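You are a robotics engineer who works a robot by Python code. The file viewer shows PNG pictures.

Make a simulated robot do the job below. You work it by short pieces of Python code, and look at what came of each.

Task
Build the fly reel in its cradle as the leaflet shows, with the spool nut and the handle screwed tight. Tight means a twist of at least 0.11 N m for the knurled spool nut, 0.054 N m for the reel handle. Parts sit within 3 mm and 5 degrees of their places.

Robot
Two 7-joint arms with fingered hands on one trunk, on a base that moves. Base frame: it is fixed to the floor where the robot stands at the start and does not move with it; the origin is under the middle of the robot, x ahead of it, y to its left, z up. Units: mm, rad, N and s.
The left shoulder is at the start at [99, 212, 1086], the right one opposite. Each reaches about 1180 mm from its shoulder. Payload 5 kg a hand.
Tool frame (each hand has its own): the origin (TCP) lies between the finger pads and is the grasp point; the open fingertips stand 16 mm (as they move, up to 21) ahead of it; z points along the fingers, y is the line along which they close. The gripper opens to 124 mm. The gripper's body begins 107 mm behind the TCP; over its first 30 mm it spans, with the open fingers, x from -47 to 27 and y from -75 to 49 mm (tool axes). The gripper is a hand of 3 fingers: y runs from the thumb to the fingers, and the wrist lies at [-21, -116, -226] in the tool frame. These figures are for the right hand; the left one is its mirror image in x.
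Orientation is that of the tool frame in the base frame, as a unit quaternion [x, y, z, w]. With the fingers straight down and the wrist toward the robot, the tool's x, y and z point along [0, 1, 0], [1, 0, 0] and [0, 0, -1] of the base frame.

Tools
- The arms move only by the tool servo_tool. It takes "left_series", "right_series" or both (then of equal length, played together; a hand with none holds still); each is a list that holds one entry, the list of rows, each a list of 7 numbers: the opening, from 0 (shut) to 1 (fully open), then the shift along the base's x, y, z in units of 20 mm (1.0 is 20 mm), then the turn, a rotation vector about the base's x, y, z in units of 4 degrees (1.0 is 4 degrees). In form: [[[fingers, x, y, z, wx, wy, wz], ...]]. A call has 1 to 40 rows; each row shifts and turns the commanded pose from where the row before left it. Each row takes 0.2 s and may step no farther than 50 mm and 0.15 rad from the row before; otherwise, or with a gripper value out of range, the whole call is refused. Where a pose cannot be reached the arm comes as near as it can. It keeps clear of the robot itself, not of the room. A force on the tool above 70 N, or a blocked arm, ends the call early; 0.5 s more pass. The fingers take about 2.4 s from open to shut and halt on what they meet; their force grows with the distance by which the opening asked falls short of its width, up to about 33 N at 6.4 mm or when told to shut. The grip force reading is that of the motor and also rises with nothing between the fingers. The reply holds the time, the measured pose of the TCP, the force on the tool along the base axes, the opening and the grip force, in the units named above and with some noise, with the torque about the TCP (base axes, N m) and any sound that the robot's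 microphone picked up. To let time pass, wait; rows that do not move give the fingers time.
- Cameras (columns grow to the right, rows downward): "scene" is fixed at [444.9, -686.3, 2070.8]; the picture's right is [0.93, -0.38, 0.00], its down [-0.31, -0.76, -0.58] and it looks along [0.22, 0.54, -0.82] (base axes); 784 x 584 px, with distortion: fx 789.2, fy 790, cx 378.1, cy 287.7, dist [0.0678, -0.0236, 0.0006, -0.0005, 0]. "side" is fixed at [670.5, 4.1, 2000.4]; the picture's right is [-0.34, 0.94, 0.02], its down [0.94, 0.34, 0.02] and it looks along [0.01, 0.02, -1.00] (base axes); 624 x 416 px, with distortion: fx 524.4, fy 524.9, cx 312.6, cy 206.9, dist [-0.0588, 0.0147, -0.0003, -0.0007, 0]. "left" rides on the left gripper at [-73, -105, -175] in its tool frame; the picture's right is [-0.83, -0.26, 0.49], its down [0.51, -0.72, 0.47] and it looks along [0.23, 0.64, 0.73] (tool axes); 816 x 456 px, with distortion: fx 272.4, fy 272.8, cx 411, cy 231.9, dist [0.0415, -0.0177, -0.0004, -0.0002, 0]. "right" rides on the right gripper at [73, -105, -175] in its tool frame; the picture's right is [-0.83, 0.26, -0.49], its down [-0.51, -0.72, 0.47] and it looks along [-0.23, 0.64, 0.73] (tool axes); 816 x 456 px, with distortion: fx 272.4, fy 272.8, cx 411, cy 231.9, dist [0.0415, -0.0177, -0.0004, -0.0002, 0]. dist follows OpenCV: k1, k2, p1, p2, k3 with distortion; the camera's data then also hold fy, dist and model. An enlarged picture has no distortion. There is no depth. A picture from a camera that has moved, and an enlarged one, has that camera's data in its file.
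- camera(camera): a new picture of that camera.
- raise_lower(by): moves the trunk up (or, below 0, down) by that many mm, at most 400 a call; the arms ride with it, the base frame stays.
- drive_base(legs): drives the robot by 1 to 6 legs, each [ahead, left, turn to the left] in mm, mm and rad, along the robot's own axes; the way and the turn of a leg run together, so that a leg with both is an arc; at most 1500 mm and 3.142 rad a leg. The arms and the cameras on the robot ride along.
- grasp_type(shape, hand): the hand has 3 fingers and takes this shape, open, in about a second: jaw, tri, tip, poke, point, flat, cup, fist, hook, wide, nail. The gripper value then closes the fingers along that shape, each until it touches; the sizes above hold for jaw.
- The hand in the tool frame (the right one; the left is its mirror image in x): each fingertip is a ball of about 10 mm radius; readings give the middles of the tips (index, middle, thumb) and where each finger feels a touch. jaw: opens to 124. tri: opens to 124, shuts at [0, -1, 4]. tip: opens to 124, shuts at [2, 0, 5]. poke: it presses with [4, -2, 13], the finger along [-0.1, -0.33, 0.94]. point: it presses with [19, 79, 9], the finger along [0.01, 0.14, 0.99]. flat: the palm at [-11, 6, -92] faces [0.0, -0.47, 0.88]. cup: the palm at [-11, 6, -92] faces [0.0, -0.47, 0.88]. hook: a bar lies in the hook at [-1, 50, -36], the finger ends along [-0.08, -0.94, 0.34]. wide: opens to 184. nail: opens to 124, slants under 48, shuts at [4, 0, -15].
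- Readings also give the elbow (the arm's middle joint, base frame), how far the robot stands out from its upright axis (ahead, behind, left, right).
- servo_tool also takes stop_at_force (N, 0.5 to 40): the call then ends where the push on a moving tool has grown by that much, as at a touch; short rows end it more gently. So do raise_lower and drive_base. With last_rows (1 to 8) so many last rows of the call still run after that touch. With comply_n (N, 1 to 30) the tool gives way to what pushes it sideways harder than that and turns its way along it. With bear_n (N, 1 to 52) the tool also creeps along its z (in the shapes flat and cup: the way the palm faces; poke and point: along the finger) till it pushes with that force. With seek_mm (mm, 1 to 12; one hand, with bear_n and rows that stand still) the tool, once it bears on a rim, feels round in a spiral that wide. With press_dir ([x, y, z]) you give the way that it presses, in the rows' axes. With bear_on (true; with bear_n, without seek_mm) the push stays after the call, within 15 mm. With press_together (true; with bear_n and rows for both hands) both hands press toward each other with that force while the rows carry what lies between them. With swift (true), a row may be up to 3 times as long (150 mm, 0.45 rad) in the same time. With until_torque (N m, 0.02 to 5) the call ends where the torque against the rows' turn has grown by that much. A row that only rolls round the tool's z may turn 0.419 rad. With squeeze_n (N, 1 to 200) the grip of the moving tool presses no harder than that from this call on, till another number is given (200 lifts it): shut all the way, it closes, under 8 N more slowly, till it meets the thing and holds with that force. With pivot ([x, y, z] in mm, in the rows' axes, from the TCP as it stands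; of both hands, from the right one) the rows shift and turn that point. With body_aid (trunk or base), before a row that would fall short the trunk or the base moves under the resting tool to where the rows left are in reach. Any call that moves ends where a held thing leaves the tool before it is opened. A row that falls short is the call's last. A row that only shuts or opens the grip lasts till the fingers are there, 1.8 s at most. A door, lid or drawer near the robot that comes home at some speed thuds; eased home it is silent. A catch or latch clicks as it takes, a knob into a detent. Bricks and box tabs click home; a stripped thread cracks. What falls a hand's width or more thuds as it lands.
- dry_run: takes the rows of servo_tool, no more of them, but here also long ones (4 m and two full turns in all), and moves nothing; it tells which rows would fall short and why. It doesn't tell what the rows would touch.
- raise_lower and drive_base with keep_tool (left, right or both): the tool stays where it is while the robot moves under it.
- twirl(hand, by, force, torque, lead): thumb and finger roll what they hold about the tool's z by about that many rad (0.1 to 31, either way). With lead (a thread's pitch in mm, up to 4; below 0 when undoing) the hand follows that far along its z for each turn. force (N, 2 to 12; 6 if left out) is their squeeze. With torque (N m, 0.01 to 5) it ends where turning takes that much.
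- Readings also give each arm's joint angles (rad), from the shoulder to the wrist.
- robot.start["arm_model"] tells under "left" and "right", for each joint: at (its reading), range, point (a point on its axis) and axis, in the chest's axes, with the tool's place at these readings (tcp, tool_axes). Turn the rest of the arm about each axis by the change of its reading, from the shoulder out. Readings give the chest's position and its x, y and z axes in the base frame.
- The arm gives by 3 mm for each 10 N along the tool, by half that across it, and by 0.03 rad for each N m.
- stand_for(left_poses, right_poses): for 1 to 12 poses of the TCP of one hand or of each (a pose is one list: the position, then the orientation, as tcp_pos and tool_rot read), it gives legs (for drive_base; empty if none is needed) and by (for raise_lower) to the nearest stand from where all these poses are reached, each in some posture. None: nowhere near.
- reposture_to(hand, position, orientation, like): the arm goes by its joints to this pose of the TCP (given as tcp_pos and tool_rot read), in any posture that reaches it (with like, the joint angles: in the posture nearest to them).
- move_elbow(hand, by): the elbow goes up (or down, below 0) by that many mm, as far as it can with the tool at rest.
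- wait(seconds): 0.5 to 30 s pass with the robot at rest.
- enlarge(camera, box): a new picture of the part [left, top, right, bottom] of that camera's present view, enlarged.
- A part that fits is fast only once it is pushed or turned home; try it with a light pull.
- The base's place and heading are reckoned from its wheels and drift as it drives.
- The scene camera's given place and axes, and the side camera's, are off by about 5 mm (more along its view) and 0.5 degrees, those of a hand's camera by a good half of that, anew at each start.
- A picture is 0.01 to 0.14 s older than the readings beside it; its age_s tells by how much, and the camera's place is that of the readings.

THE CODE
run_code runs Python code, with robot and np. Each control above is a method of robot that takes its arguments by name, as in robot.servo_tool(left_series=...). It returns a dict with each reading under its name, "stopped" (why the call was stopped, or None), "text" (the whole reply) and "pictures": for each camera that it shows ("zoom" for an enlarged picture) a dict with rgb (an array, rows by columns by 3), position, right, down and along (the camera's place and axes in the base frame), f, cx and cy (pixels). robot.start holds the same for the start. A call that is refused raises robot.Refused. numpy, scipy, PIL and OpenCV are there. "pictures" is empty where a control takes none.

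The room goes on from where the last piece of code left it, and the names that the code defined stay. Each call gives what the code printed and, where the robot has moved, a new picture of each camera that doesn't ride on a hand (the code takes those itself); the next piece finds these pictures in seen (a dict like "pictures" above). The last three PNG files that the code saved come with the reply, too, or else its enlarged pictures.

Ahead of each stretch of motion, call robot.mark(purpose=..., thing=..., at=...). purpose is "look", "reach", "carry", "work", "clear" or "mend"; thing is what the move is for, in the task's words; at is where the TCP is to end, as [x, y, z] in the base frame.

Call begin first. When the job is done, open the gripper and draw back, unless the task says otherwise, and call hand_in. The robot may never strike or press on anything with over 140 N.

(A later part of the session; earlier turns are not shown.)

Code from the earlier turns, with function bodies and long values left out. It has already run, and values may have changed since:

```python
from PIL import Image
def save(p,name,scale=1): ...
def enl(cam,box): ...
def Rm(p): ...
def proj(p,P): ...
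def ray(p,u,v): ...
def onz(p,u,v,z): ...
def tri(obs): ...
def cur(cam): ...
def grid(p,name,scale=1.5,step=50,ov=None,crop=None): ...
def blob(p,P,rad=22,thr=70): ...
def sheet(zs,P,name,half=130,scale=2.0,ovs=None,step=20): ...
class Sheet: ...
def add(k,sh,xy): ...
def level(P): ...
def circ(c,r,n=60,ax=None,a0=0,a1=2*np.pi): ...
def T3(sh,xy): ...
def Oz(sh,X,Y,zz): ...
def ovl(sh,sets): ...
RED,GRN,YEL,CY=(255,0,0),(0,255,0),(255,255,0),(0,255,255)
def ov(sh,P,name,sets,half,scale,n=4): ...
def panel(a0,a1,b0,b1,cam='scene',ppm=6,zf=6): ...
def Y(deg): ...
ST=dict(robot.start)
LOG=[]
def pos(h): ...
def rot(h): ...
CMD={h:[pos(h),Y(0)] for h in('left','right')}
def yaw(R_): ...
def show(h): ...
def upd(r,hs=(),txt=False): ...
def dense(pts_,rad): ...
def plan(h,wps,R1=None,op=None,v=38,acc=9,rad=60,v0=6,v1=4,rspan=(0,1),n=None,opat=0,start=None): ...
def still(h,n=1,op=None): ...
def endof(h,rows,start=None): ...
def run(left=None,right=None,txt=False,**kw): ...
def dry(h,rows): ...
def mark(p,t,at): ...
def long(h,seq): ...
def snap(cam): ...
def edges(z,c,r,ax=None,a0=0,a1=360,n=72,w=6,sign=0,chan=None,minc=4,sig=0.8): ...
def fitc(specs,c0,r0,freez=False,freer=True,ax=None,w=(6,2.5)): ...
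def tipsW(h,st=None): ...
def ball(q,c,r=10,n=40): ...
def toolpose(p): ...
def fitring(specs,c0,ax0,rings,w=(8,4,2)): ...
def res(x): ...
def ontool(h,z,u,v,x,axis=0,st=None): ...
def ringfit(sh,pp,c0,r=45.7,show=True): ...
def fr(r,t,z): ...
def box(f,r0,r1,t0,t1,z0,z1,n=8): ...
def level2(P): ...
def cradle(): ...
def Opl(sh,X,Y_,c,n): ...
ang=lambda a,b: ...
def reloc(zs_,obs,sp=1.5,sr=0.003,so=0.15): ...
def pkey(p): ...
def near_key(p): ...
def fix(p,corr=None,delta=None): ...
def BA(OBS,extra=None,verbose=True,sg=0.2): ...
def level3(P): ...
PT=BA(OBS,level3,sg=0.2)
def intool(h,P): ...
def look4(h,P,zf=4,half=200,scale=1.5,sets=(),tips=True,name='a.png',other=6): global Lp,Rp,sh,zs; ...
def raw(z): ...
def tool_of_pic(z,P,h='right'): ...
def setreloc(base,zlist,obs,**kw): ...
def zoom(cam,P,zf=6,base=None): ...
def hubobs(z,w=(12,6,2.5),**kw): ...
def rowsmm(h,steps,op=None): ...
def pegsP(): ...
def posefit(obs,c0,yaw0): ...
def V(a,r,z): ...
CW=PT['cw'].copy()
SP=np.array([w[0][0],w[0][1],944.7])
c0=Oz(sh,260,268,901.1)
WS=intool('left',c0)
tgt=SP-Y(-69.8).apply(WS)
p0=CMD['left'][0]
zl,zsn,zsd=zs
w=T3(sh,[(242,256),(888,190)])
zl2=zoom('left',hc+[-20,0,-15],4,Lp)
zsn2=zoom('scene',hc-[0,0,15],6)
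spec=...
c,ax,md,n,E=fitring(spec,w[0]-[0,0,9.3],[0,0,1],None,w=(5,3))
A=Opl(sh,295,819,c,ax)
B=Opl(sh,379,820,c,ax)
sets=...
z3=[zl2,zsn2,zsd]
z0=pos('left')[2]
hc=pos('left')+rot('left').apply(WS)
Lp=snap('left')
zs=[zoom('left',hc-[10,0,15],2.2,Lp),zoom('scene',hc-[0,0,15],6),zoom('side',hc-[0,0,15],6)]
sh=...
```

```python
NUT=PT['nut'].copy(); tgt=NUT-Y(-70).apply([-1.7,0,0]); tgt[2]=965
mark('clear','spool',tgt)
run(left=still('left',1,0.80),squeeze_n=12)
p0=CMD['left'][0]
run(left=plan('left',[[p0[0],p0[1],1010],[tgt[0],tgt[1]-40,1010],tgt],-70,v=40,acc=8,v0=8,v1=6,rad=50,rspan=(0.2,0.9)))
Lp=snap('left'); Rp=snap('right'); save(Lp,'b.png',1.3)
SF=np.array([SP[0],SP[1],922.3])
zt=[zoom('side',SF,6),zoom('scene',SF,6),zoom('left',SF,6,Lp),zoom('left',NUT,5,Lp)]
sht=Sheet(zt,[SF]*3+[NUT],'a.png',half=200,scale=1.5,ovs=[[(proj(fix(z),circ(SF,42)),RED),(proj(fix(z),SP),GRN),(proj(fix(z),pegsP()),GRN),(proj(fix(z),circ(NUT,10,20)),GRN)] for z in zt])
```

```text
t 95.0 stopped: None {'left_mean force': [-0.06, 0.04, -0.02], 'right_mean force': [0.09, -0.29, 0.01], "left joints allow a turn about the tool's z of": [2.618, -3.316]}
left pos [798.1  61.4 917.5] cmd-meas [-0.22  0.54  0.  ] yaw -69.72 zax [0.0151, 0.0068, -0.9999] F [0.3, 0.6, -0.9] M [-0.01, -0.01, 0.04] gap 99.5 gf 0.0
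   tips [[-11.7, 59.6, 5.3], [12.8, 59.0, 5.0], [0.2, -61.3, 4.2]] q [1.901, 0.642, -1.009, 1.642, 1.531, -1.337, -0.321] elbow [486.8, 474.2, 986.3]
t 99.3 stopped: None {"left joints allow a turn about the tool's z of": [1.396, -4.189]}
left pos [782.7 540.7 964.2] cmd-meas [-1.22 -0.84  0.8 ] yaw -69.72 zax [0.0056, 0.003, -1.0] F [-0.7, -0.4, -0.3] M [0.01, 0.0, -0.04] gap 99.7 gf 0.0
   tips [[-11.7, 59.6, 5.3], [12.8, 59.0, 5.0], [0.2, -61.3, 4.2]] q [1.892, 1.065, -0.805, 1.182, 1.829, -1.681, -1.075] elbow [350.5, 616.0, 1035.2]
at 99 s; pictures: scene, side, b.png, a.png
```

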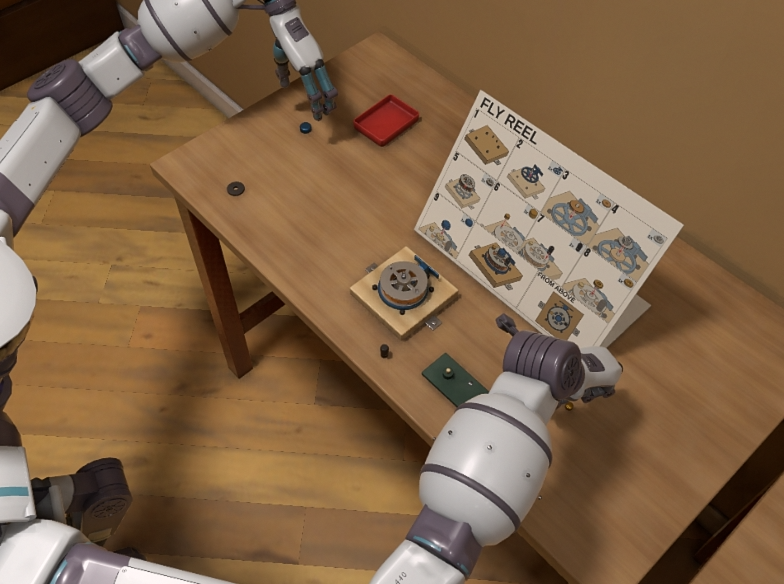

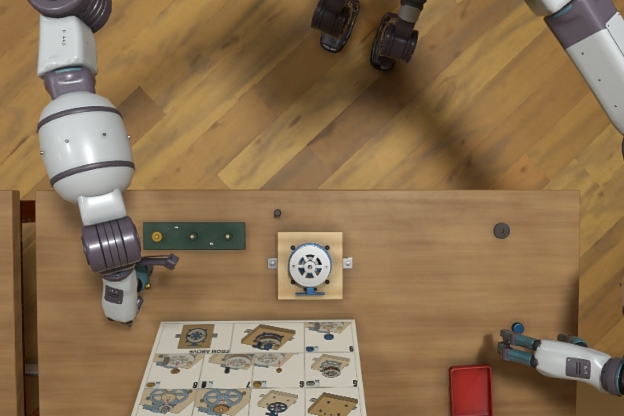

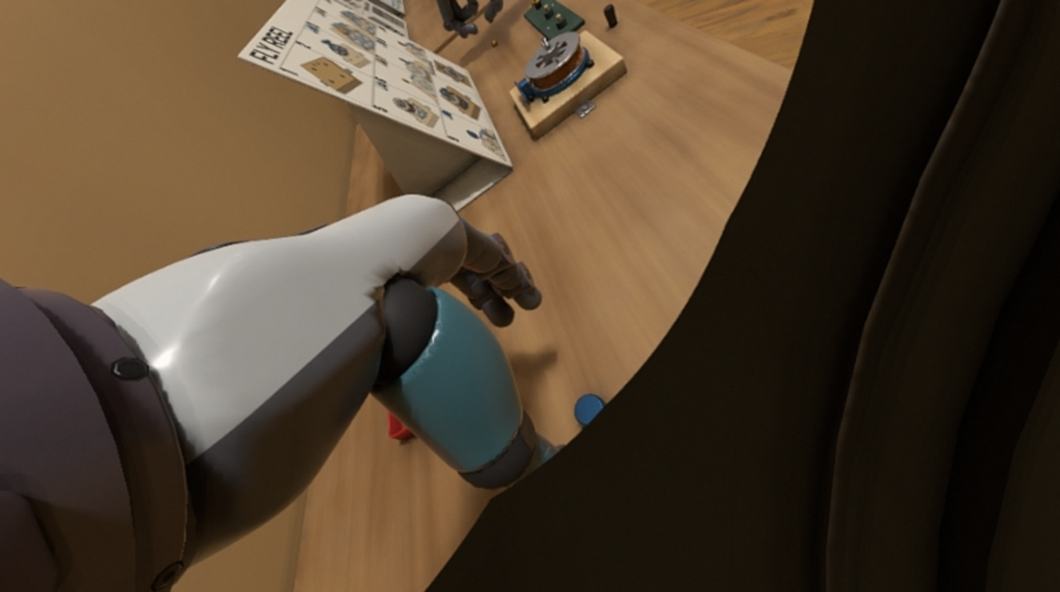

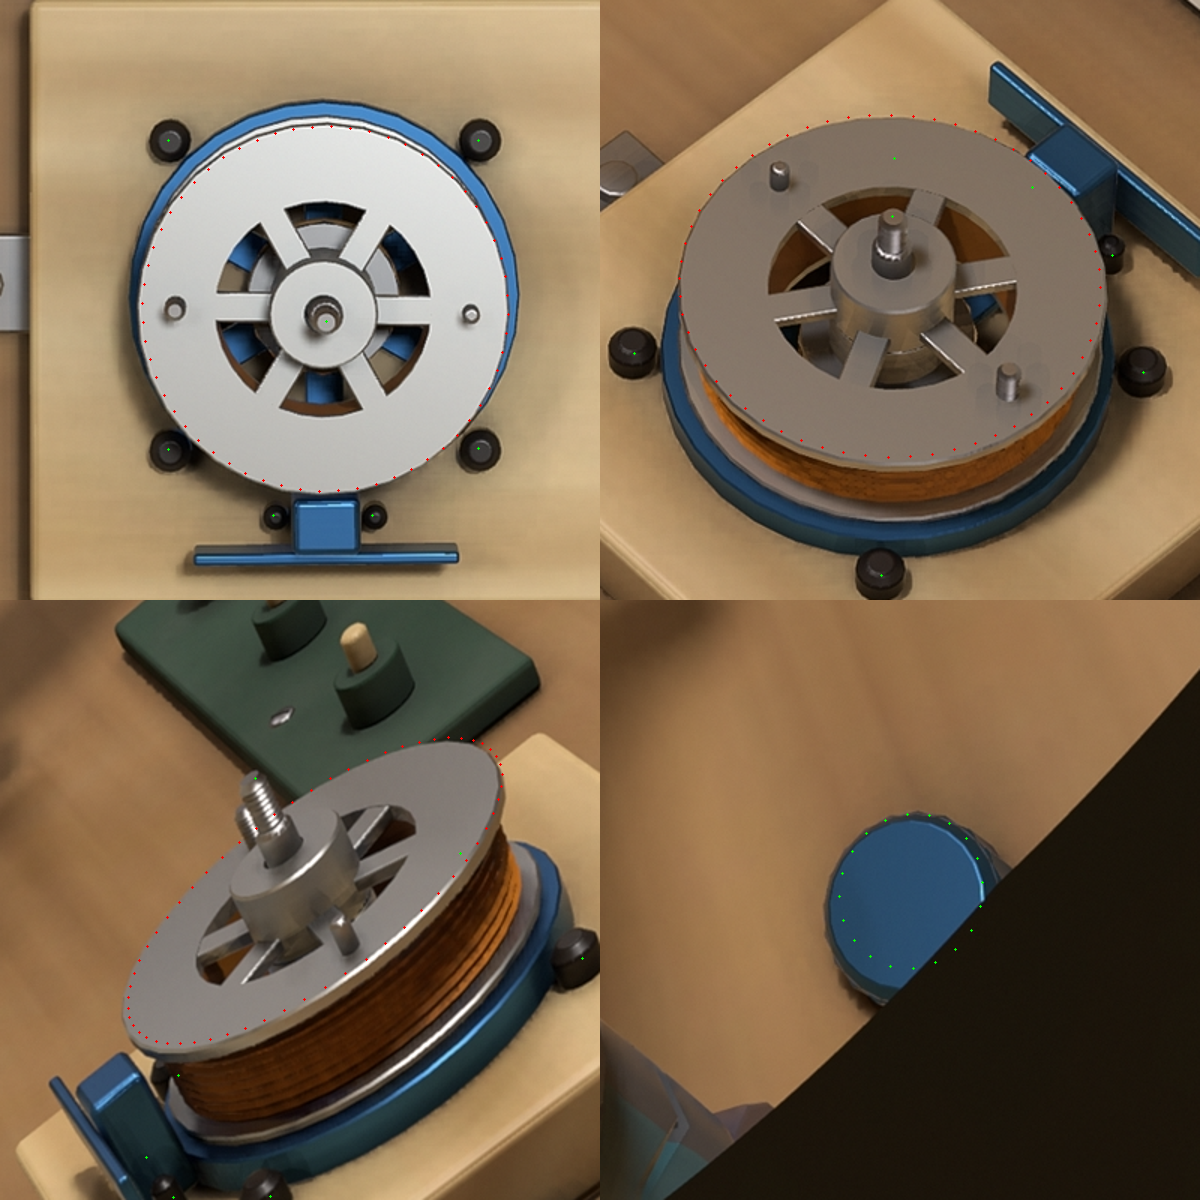

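```python
w=T3(sht,[(324,322),(892,217)]); print('spindle',w)
SP=np.array([w[0][0],w[0][1],944.7])
setreloc(Lp,[zt[2]],[(*sht(576,958),PT['pegNL']),(*sht(282,717),PT['screw']),(*sht(252,777),SP)])
LFIX=dict(Lp)
PIN=T3(sht,[(471,314),(779,169),(339,923)]); STUD=T3(sht,[(174,311),(1009,370)]); print(PIN,STUD); PIN=PIN[0]; STUD=STUD[0]
c,ax,md,n,E=fitring([(zt[0],42,0,dict(a0=-60,a1=100)),(zt[1],42,0,dict(a0=40,a1=200)),(zt[2],42,0,dict(a0=-150,a1=0)),(zt[0],11.7,9.3,dict(a0=-70,a1=110,n=30)),(zt[1],42,-1.5,dict(a0=200,a1=300))],SF,[0,0,1],None,w=(4,2.5)); print(c,ax.round(4).tolist(),md,n)
zq=[zoom('left',PIN,6,Lp),zoom('scene',PIN,6),zoom('scene',STUD,6),zoom('right',CW,6,Rp),zoom('side',CW,6),zoom('scene',CW,6)]
sets=[(circ(PIN-[0,0,6],2,16),RED),(circ(STUD-[0,0,7.5],2.5,16),RED),(circ(CW-[0,0,8.3],6,30),RED),(circ(CW-[0,0,1.5],6,30),GRN)]
shq=Sheet(zq,[PIN,PIN,STUD,CW,CW,CW],'a.png',half=66.7,scale=3,cols=3,ovs=[[(proj(fix(z),s),col) for s,col in sets] for z in zq])
print(intool('right',CW),ST['right_fingertips'])
```

```text
spindle (array([799.9 ,  61.07, 945.5 ]), array([0.24, 0.24]))
reloc [-0.03  0.05 -0.03] [-1.36  1.86  0.35] [ 0.17  0.05  0.02 -0.01 -0.18 -0.03]
(array([789.45,  93.25, 926.52]), array([0.22, 0.12, 0.19])) (array([811.25,  28.85, 929.25]), array([0.12, 0.12]))
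[800.65  61.17 921.94] [0.0041, -0.0059, 1.0] 0.167 296
[ 4.06 -1.67 24.99] [[5.0, 21.0, -15.2], [-12.9, -4.1, -57.2], [2.9, -21.8, -15.1]]
at 99 s; pictures: a.png
```

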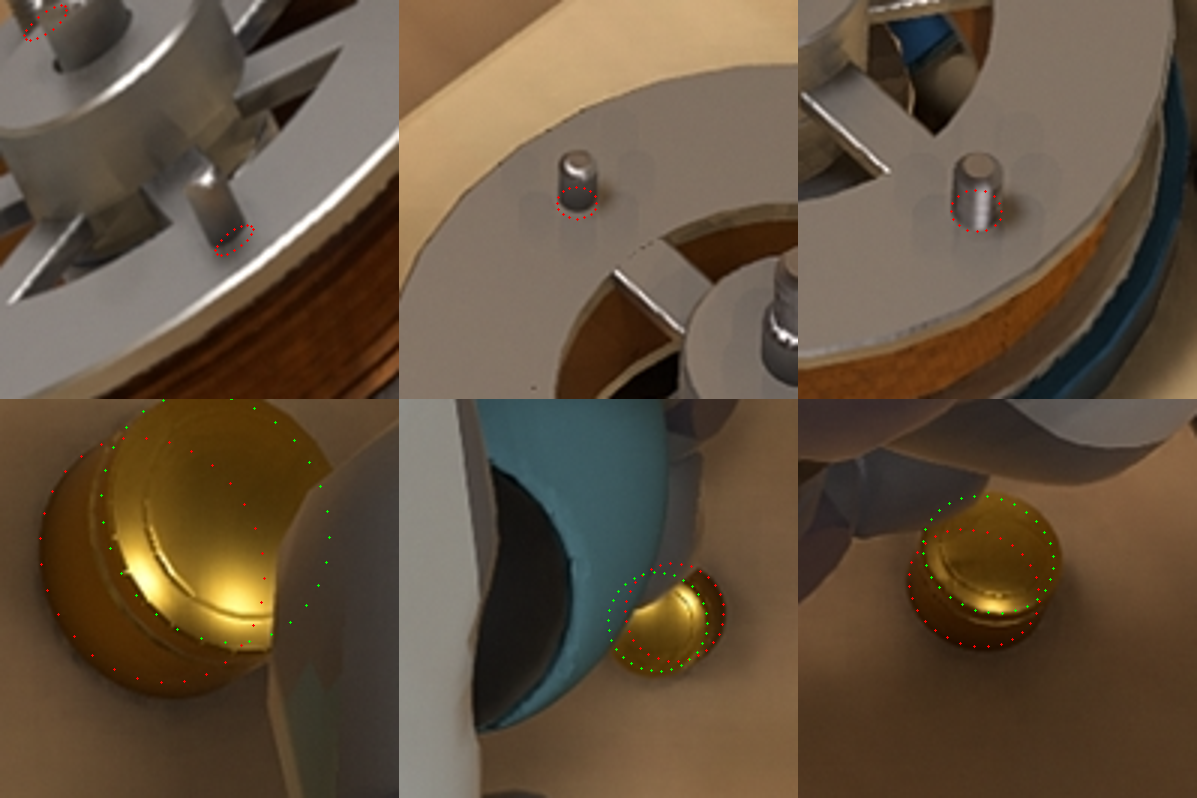

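```python
d=rot('right').apply([-0.5,-1.3,0]); p0=CMD['right'][0]; tgt=p0+d; tgt[2]=871.3
mark('reach','counterweight',[tgt[0],tgt[1],867])
run(right=plan('right',[tgt+[0,0,14],tgt],v=9,acc=3,v0=4,v1=2,rad=6))
print('cw in tool',intool('right',CW))
Rp=snap('right'); tw=tipsW('right'); zr=zoom('right',CW,6,Rp)
sets=[(circ(CW-[0,0,8.3],6.2,30),RED),(circ(CW-[0,0,1.5],6.2,30),YEL)]
shq=Sheet([zr],CW,'a.png',half=220,scale=2,ovs=[[(proj(fix(zr),s),col) for s,col in sets]+[(ball(fix(zr),t),GRN) for t in tw]])
```

```text
t 100.9 stopped: None {"right joints allow a turn about the tool's z of": [2.094, -0.349]}
right pos [ 966.  -254.5  870.1] cmd-meas [-0.24 -0.61  1.2 ] yaw -0.00 zax [-0.0042, -0.0042, -1.0] F [-0.8, -0.7, -0.4] M [0.02, -0.04, 0.04] gap 22.5 gf 0.1
   tips [[5.0, 21.0, -15.2], [-12.9, -4.1, -57.2], [2.9, -21.8, -15.1]] q [2.166, 0.744, -1.494, 1.381, -2.016, 1.114, -2.421] elbow [473.9, -507.4, 1078.2]
cw in tool [ 3.35  0.32 -8.52]
at 101 s; pictures: scene, side, a.png
```

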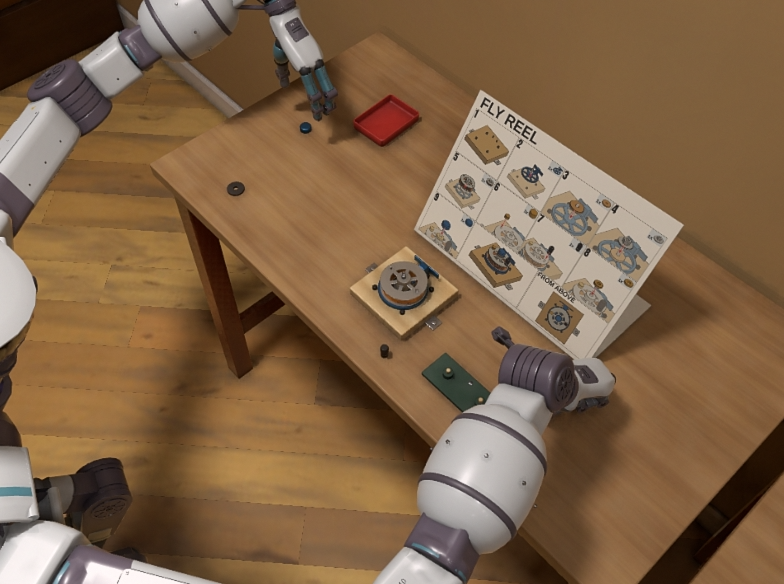

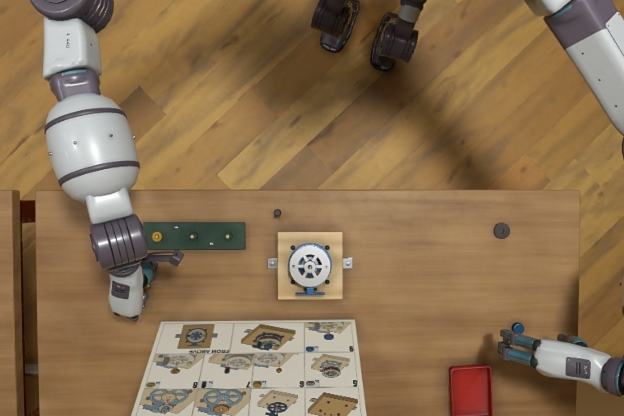

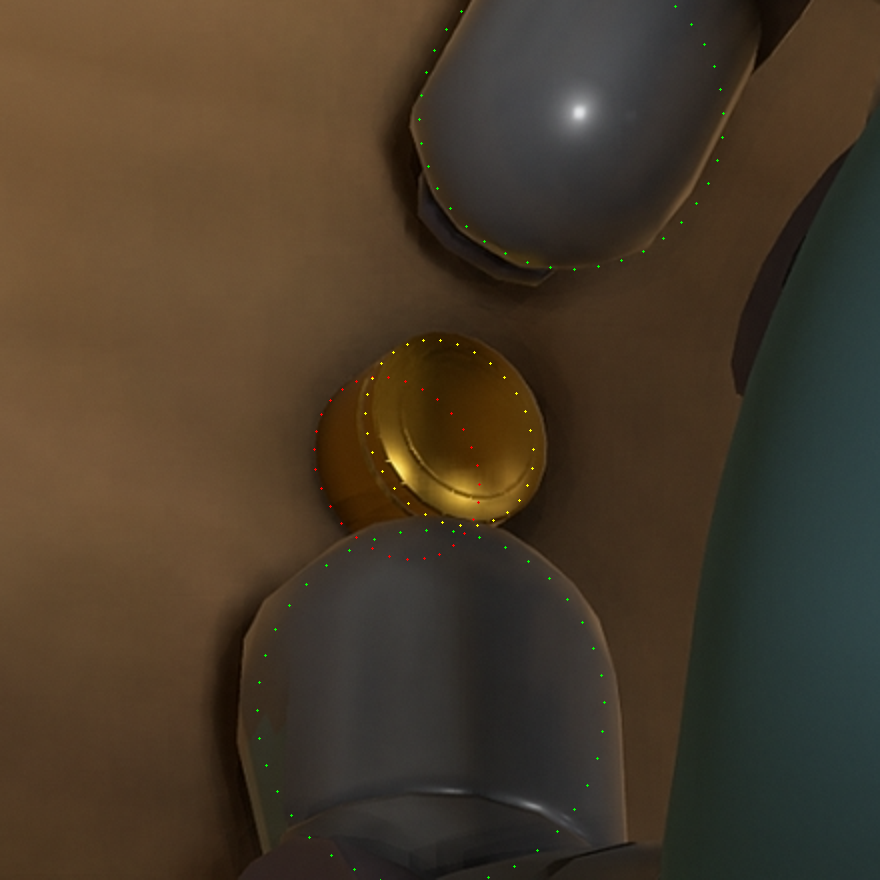

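```python
d=rot('right').apply([-0.7,1.0,0])
run(right=rowsmm('right',[(d[0],d[1],-1)])+still('right',4),bear_n=2)
print('cw in tool',intool('right',CW))
assert abs(intool('right',CW)[0]-4.5)<1.3
run(right=still('right',6,0.0),bear_n=2,squeeze_n=5)
def lookr(P,sets=(),zf=6,name='a.png',tips=True):
    global Rp,zr,shq
    Rp=snap('right'); tw=tipsW('right'); zr=zoom('right',P,zf,Rp)
    shq=Sheet([zr],P,name,half=220,scale=2,ovs=[[(proj(fix(zr),s),col) for s,col in sets]+([(ball(fix(zr),t),GRN) for t in tw] if tips else [])])
lookr(CW,sets)
```

```text
t 102.2 stopped: None {'left_mean force': [-0.27, -0.18, 0.04], 'right_mean force': [0.28, -0.14, 0.04], "right joints allow a turn about the tool's z of": [2.094, -0.349]}
right pos [ 966.8 -255.8  865.6] cmd-meas [0. 0. 0.] yaw 0.16 zax [-0.0028, -0.0028, -1.0] F [0.3, 0.2, -0.2] M [0.0, 0.05, 0.01] gap 22.5 gf 0.1
   tips [[5.0, 21.0, -15.2], [-12.9, -4.1, -57.2], [2.9, -21.8, -15.1]] q [2.161, 0.742, -1.494, 1.377, -2.019, 1.107, -2.421] elbow [476.1, -511.8, 1072.0]
cw in tool [  4.65  -0.46 -13.02]
t 104.8 stopped: None {'left_mean force': [0.09, -0.1, -0.11], 'right_mean force': [0.12, 0.3, 2.49], 'right_touch': [[2.4, 4.8, -10.0], None, [2.7, -8.7, -11.3]], "right joints allow a turn about the tool's z of": [2.094, -0.349]}
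right pos [ 966.7 -255.7  865.8] cmd-meas [0. 0. 0.] yaw -0.00 zax [-0.0028, -0.0028, -1.0] F [0.1, 0.2, 2.5] M [-0.03, -0.02, 0.01] gap 6.3 gf 4.8
   tips [[6.3, 12.5, -13.6], [-13.7, -2.9, -69.3], [2.9, -16.5, -15.6]] q [2.161, 0.742, -1.494, 1.377, -2.019, 1.107, -2.419] elbow [475.3, -508.5, 1073.9]
at 105 s; pictures: scene, side, a.png
```

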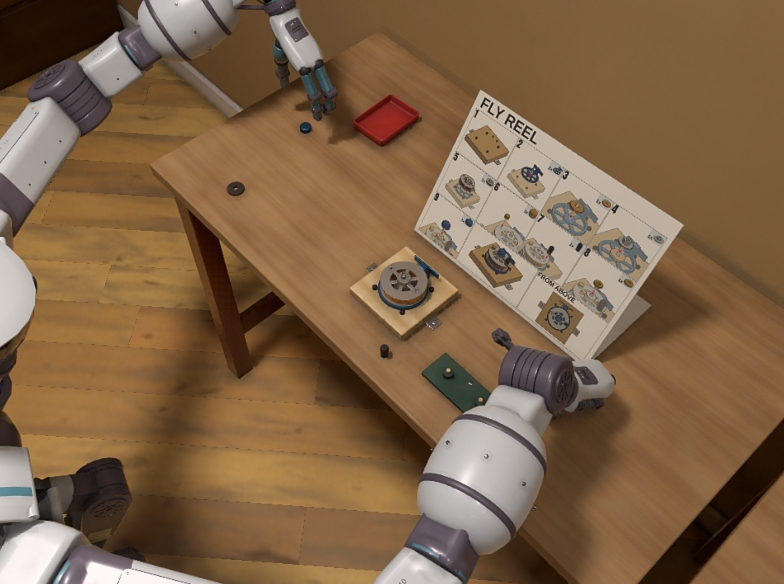

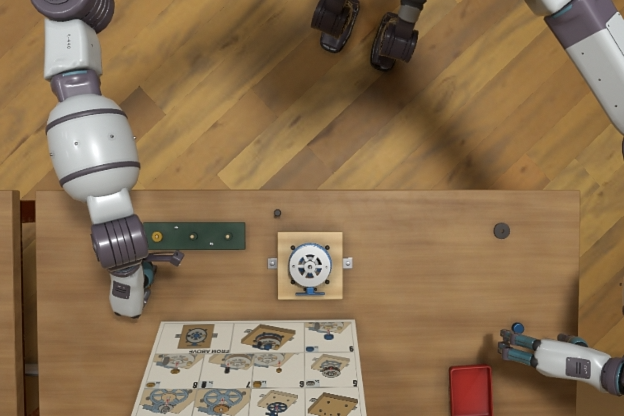

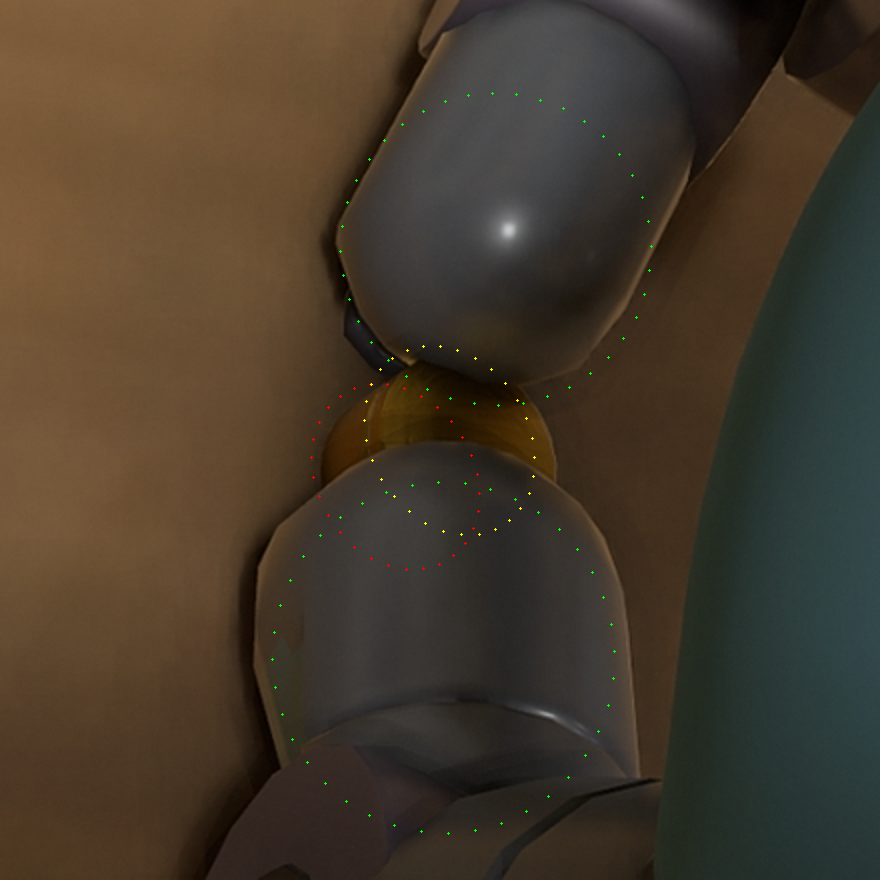

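```python
mark('carry','counterweight',[PIN[0],PIN[1],918])
p0=CMD['right'][0]
run(right=plan('right',[p0+[0,0,20]],v=8,acc=3,v0=3,v1=7))
WO=np.array([3.2,-1.7,-4.6])
def cwsets(b,ax=np.array([0,0,1.])): return [(circ(b,6.2,30,ax=ax),RED),(circ(b+7.5*ax,6.2,30,ax=ax),YEL)]
b=pos('right')+rot('right').apply(WO)
Rp=snap('right'); Lp=snap('left'); Lp['reloc']=LFIX['reloc']
zs=[zoom('right',b,6,Rp),zoom('scene',b,6),zoom('side',b,6),zoom('left',b,6,Lp)]
sh=Sheet(zs,b+[0,0,5],'a.png',half=150,scale=2,ovs=[[(proj(fix(z),s),col) for s,col in cwsets(b)] for z in zs])
```

```text
t 106.0 stopped: None {'right_touch': [[3.8, 3.4, -7.5], None, [2.1, -9.5, -7.6]], "right joints allow a turn about the tool's z of": [2.094, -0.349]}
right pos [ 967.2 -255.7  885.4] cmd-meas [-0.5  0.   0.4] yaw 0.16 zax [-0.0028, -0.0028, -1.0] F [0.1, 0.0, -0.1] M [-0.01, 0.0, 0.02] gap 5.3 gf 2.9
   tips [[5.7, 11.1, -14.2], [-12.7, -4.4, -64.4], [2.9, -16.5, -15.6]] q [2.18, 0.742, -1.485, 1.377, -2.004, 1.129, -2.431] elbow [476.1, -511.3, 1083.5]
at 106 s; pictures: scene, side, a.png
```

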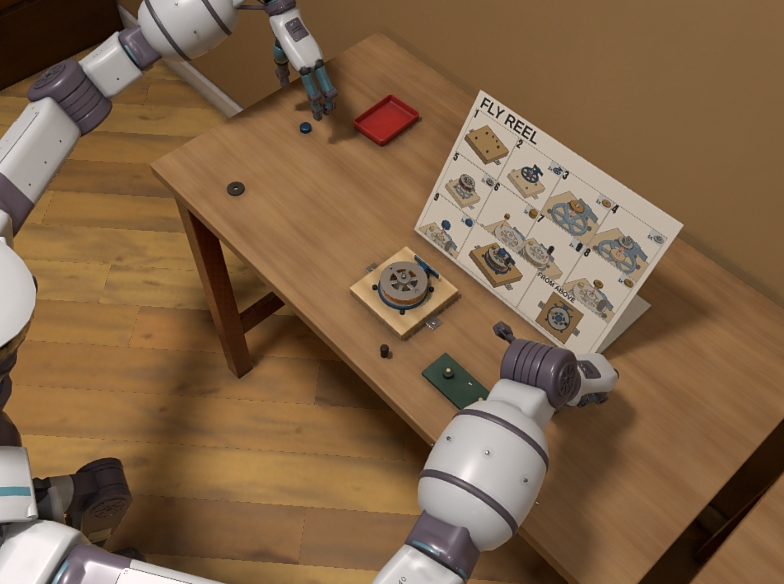

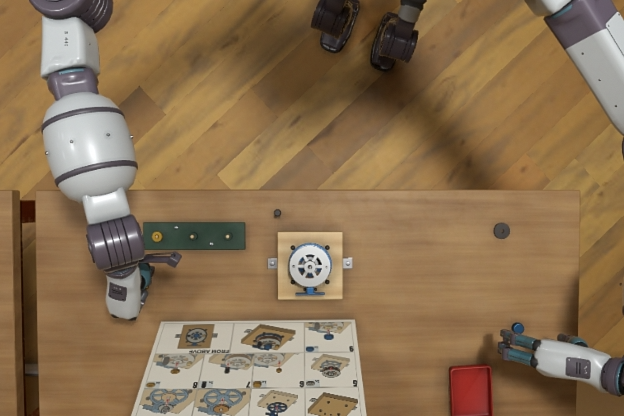

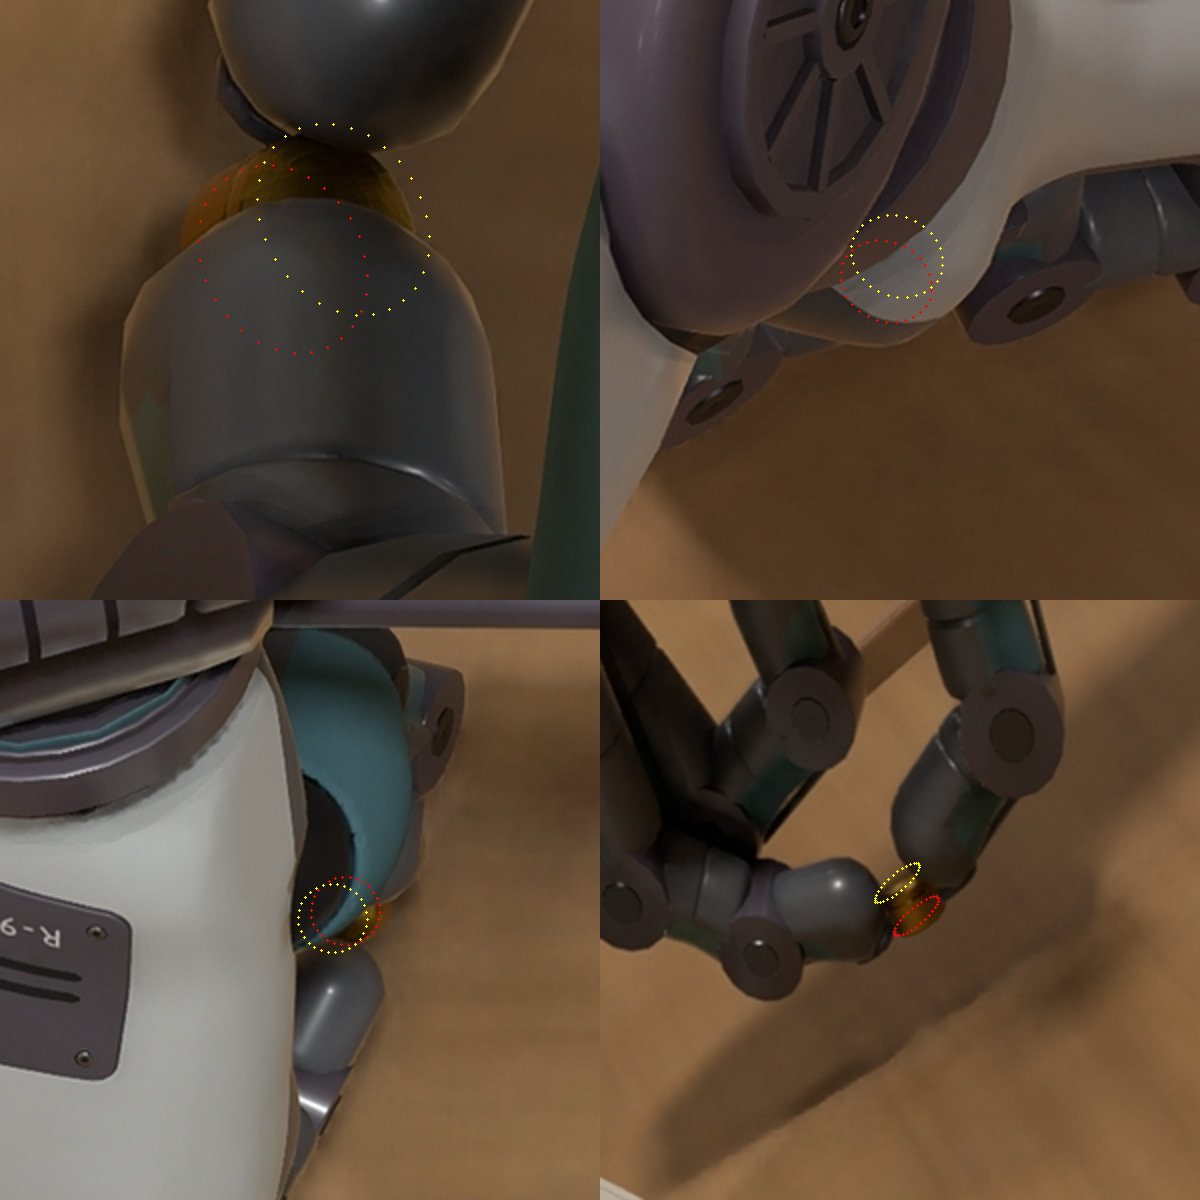

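```python
z_old=zs[0]
upd(robot.wait(seconds=1.0),['right'])
Rp=snap('right'); Lp=snap('left'); Lp['reloc']=LFIX['reloc']
zn=[z_old,zoom('right',b,6,Rp),zs[3],zoom('left',b,6,Lp)]
sh=Sheet(zn,b+[0,0,3],'a.png',half=100,scale=3)
```

```text
t 107.0 stopped: None {'left_mean force': [-0.1, 0.15, 0.06], 'right_mean force': [-0.02, -0.12, -0.05], 'right_touch': [[3.1, 3.7, -7.9], None, [1.7, -8.8, -8.0]]}
right pos [ 967.1 -255.8  885.6] cmd-meas [-0.4  0.1  0.2] yaw 0.16 zax [-0.0028, -0.0028, -1.0] F [0.2, 0.0, -0.3] M [-0.02, 0.0, -0.02] gap 5.3 gf 2.7
   tips [[5.7, 11.1, -14.2], [-12.7, -4.4, -64.4], [2.9, -16.5, -15.6]] q [2.18, 0.742, -1.485, 1.377, -2.005, 1.129, -2.431] elbow [476.1, -511.3, 1083.5]
at 107 s; pictures: scene, side, a.png
```

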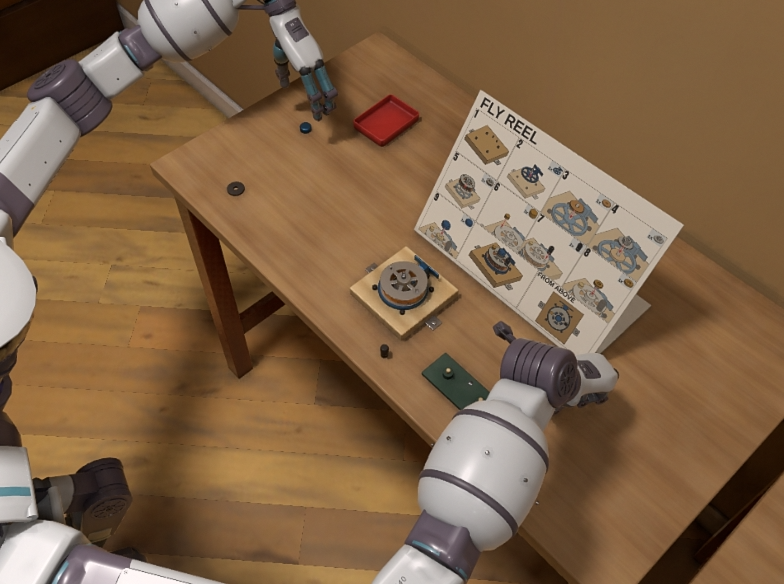

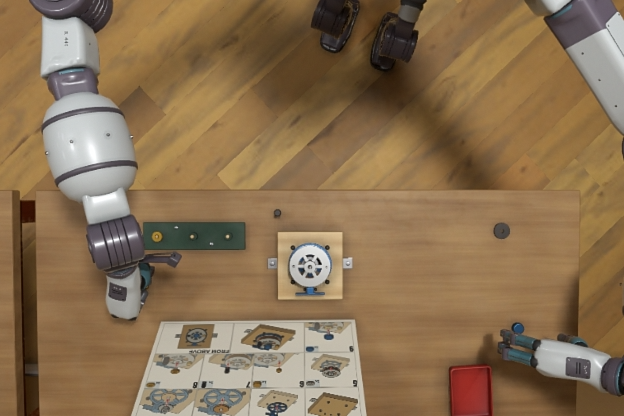

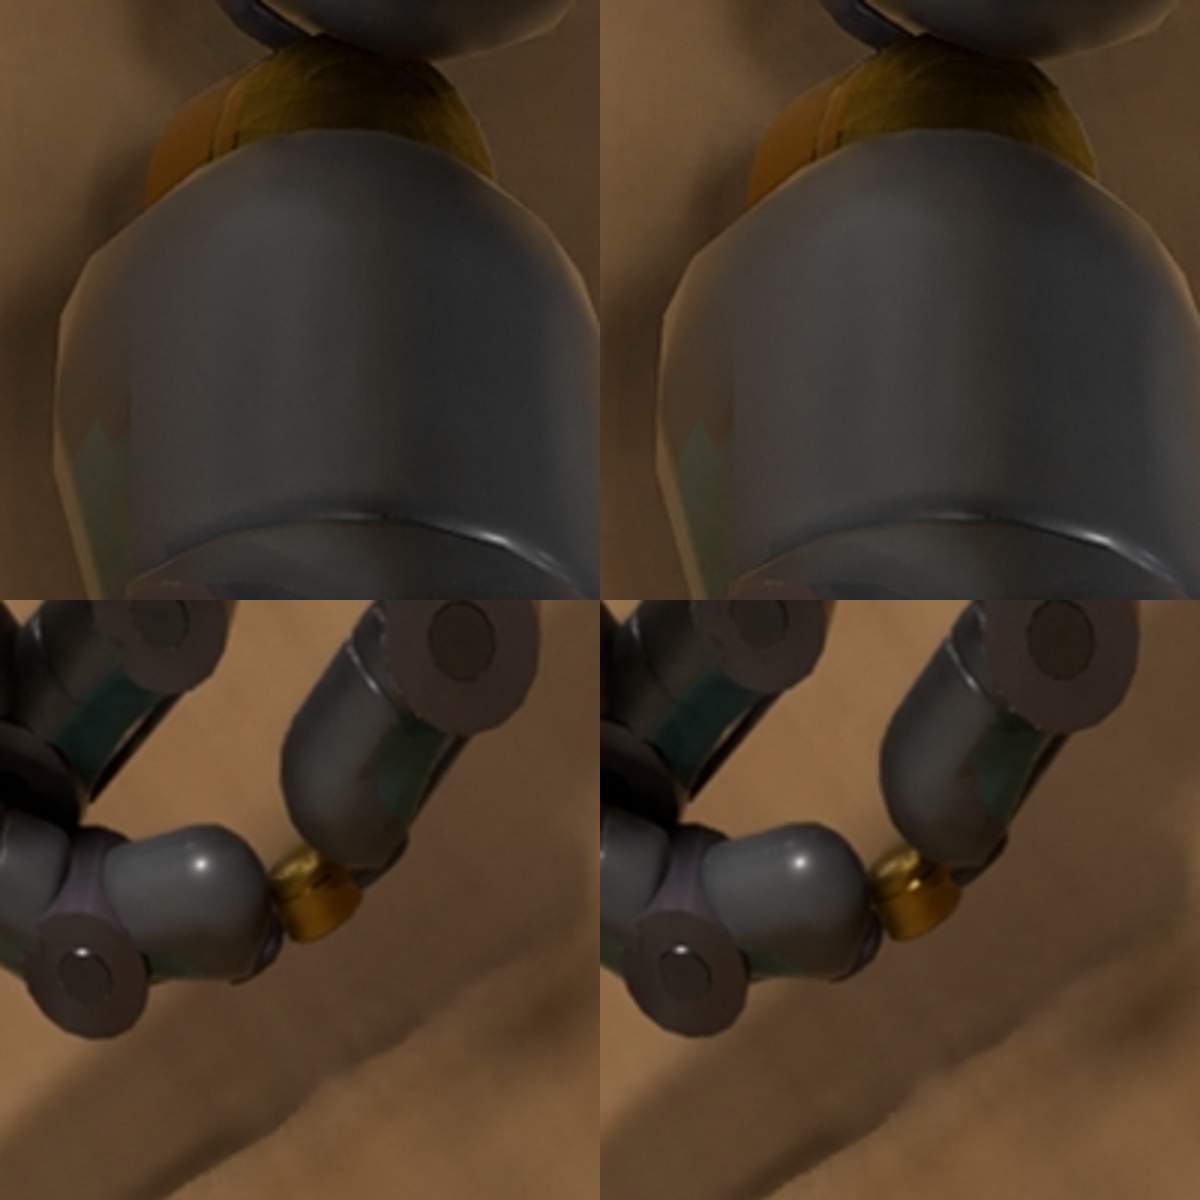

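```python
WO=np.array([3.6,-2.0,-3.0])
tgt=PIN-Y(0).apply(WO); tgt[2]=931; tgt[:2]+=[-0.3,-0.6]
p0=CMD['right'][0]
run(right=plan('right',[[p0[0]-20,p0[1]+15,975],[tgt[0],tgt[1]-5,980],tgt],0,v=30,acc=5,v0=7,v1=3,rad=50))
b=pos('right')+rot('right').apply(WO); print('cw bottom - pin top',b-PIN)
Rp=snap('right'); Lp=snap('left'); Lp['reloc']=LFIX['reloc']
zs=[zoom('right',PIN,6,Rp),zoom('scene',PIN,6),zoom('right',PIN-[0,0,10],2.2,Rp),zoom('left',PIN,6,Lp)]
sets=cwsets(b)+[(circ(PIN,1.3,10),GRN),(circ(PIN-[0,0,4.8],2,12),GRN),(pegsP(),GRN),(circ([800.65,61.17,921.9],42),CY)]
sh=Sheet(zs,[PIN,PIN,PIN-[0,0,10],PIN],'a.png',half=200,scale=1.5,ovs=[[(proj(fix(z),s),col) for s,col in sets] for z in zs])
```

```text
t 111.6 stopped: None {'right_touch': [[3.2, 3.9, -7.6], None, [2.0, -9.9, -8.8]], "right joints allow a turn about the tool's z of": [5.236, -0.873]}
right pos [791.5  89.5 929. ] cmd-meas [-0.35 -0.45  2.  ] yaw 0.08 zax [-0.0028, 0.0028, -1.0] F [-0.4, -0.6, 0.2] M [-0.04, -0.01, -0.02] gap 5.3 gf 2.7
   tips [[5.7, 11.1, -14.2], [-12.7, -4.4, -64.4], [2.9, -16.5, -15.6]] q [2.269, 0.384, -1.515, 1.752, -2.124, 1.504, -1.77] elbow [553.9, -358.8, 1122.1]
cw bottom - pin top [ 0.06 -0.16  5.5 ]
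at 112 s; pictures: scene, side, a.png
```

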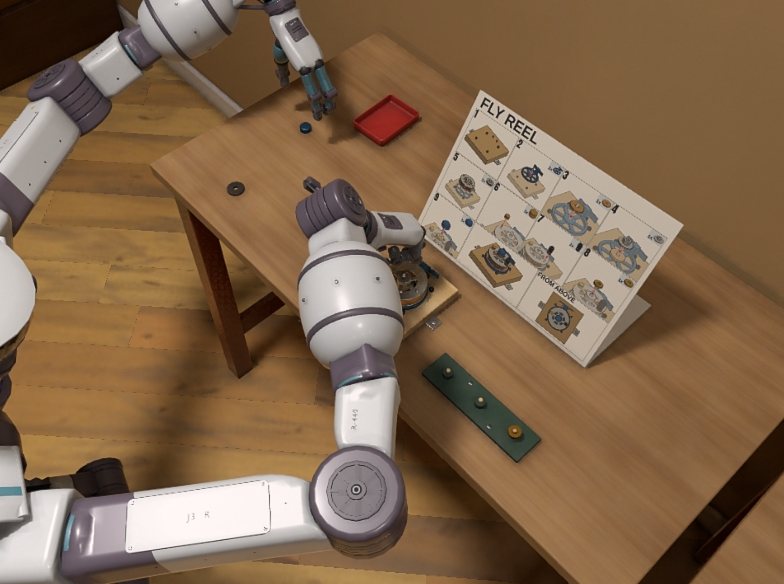

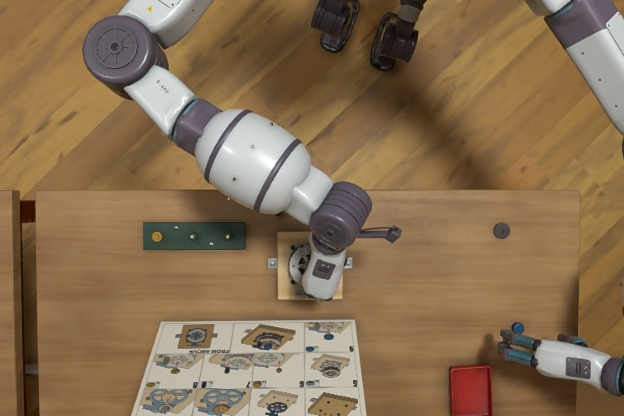

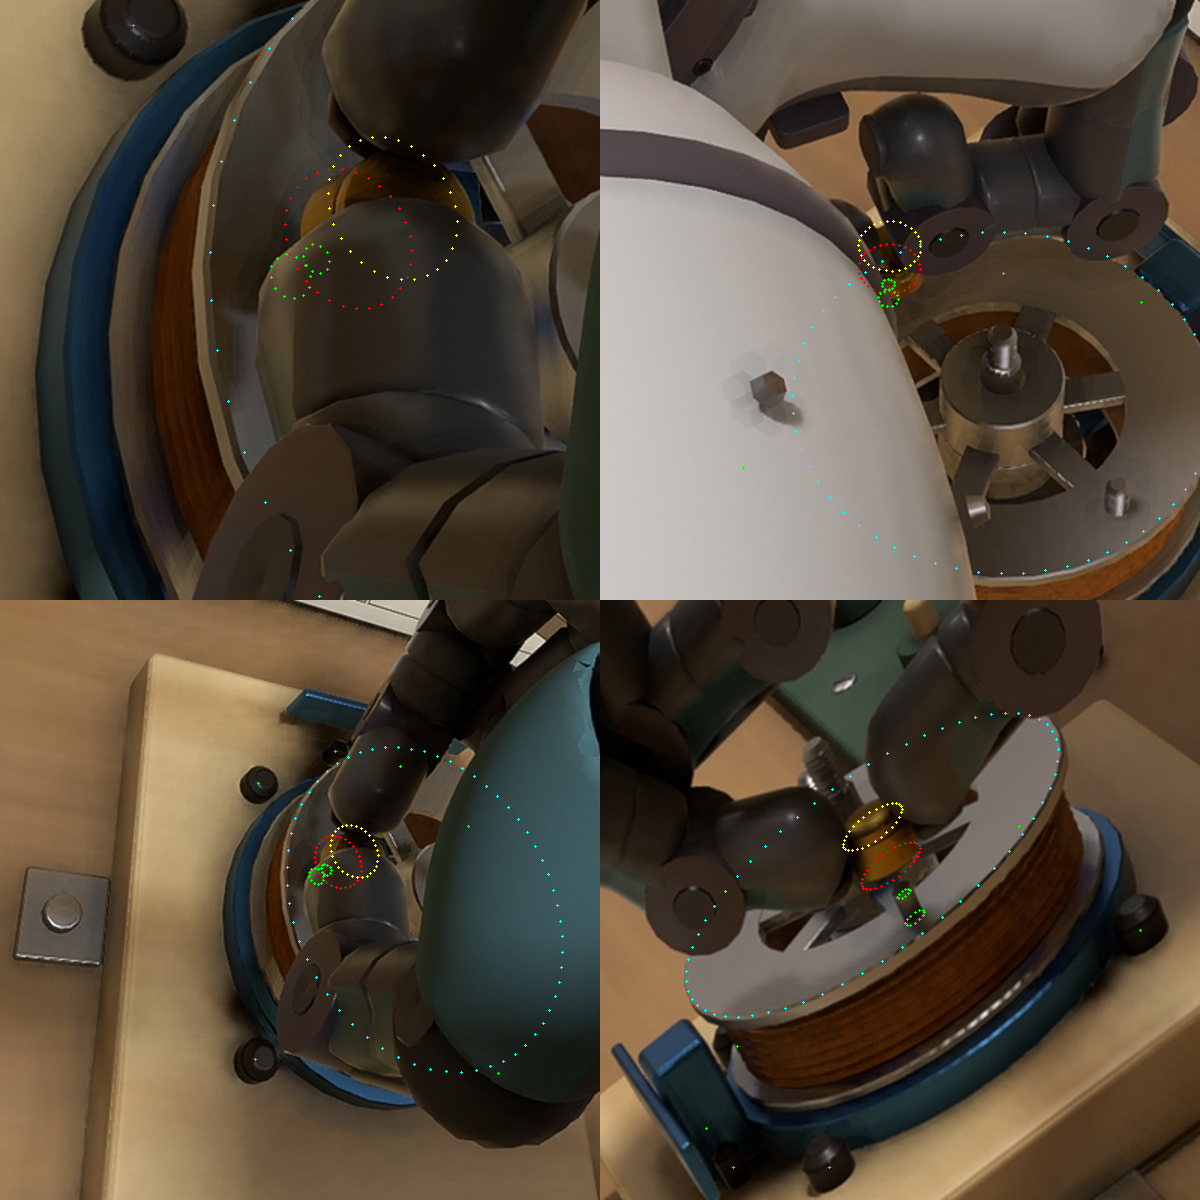

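```python
setreloc(Rp,[zs[0],zs[2]],[(*sh(259,784),PT['pegFL']),(*sh(256,1061),PT['pegNL']),(*sh(135,29),PT['pegFL'])])
def bright(z,g=1.8):
    q=dict(z); q['rgb']=(255*(z['rgb']/255.)**(1/g)).astype(np.uint8); return q
zb=[bright(zs[0]),bright(zs[3]),bright(zs[1])]
def sheets(zb,P,halves,name,sets,W=600):
    out=[]; S=Image.new('RGB',(W*2,W*((len(zb)+1)//2)))
    for i,(z,hf) in enumerate(zip(zb,halves)):
        s=Sheet([z],P,'tmp.png',half=hf,scale=W/(2*hf),ovs=[[(proj(fix(z),s_),col) for s_,col in sets]]); out.append(s); S.paste(Image.open('tmp.png'),((i%2)*W,(i//2)*W))
    import os; os.remove('tmp.png'); S.save(name)
    return lambda X,Y_: out[int(Y_//W)*2+int(X//W)](X%W,Y_%W)
sb=sheets(zb,b+[0,0,1],[100,50,40],'a.png',[(circ(PIN,1.3,10),GRN),(circ(PIN-[0,0,4.8],2,12),GRN)])
```

```text
reloc [-0.01  0.02  0.04] [ 0.29  0.2  -0.15] [ 0.02  0.14  0.03 -0.01 -0.05 -0.13]
at 112 s; pictures: a.png
```

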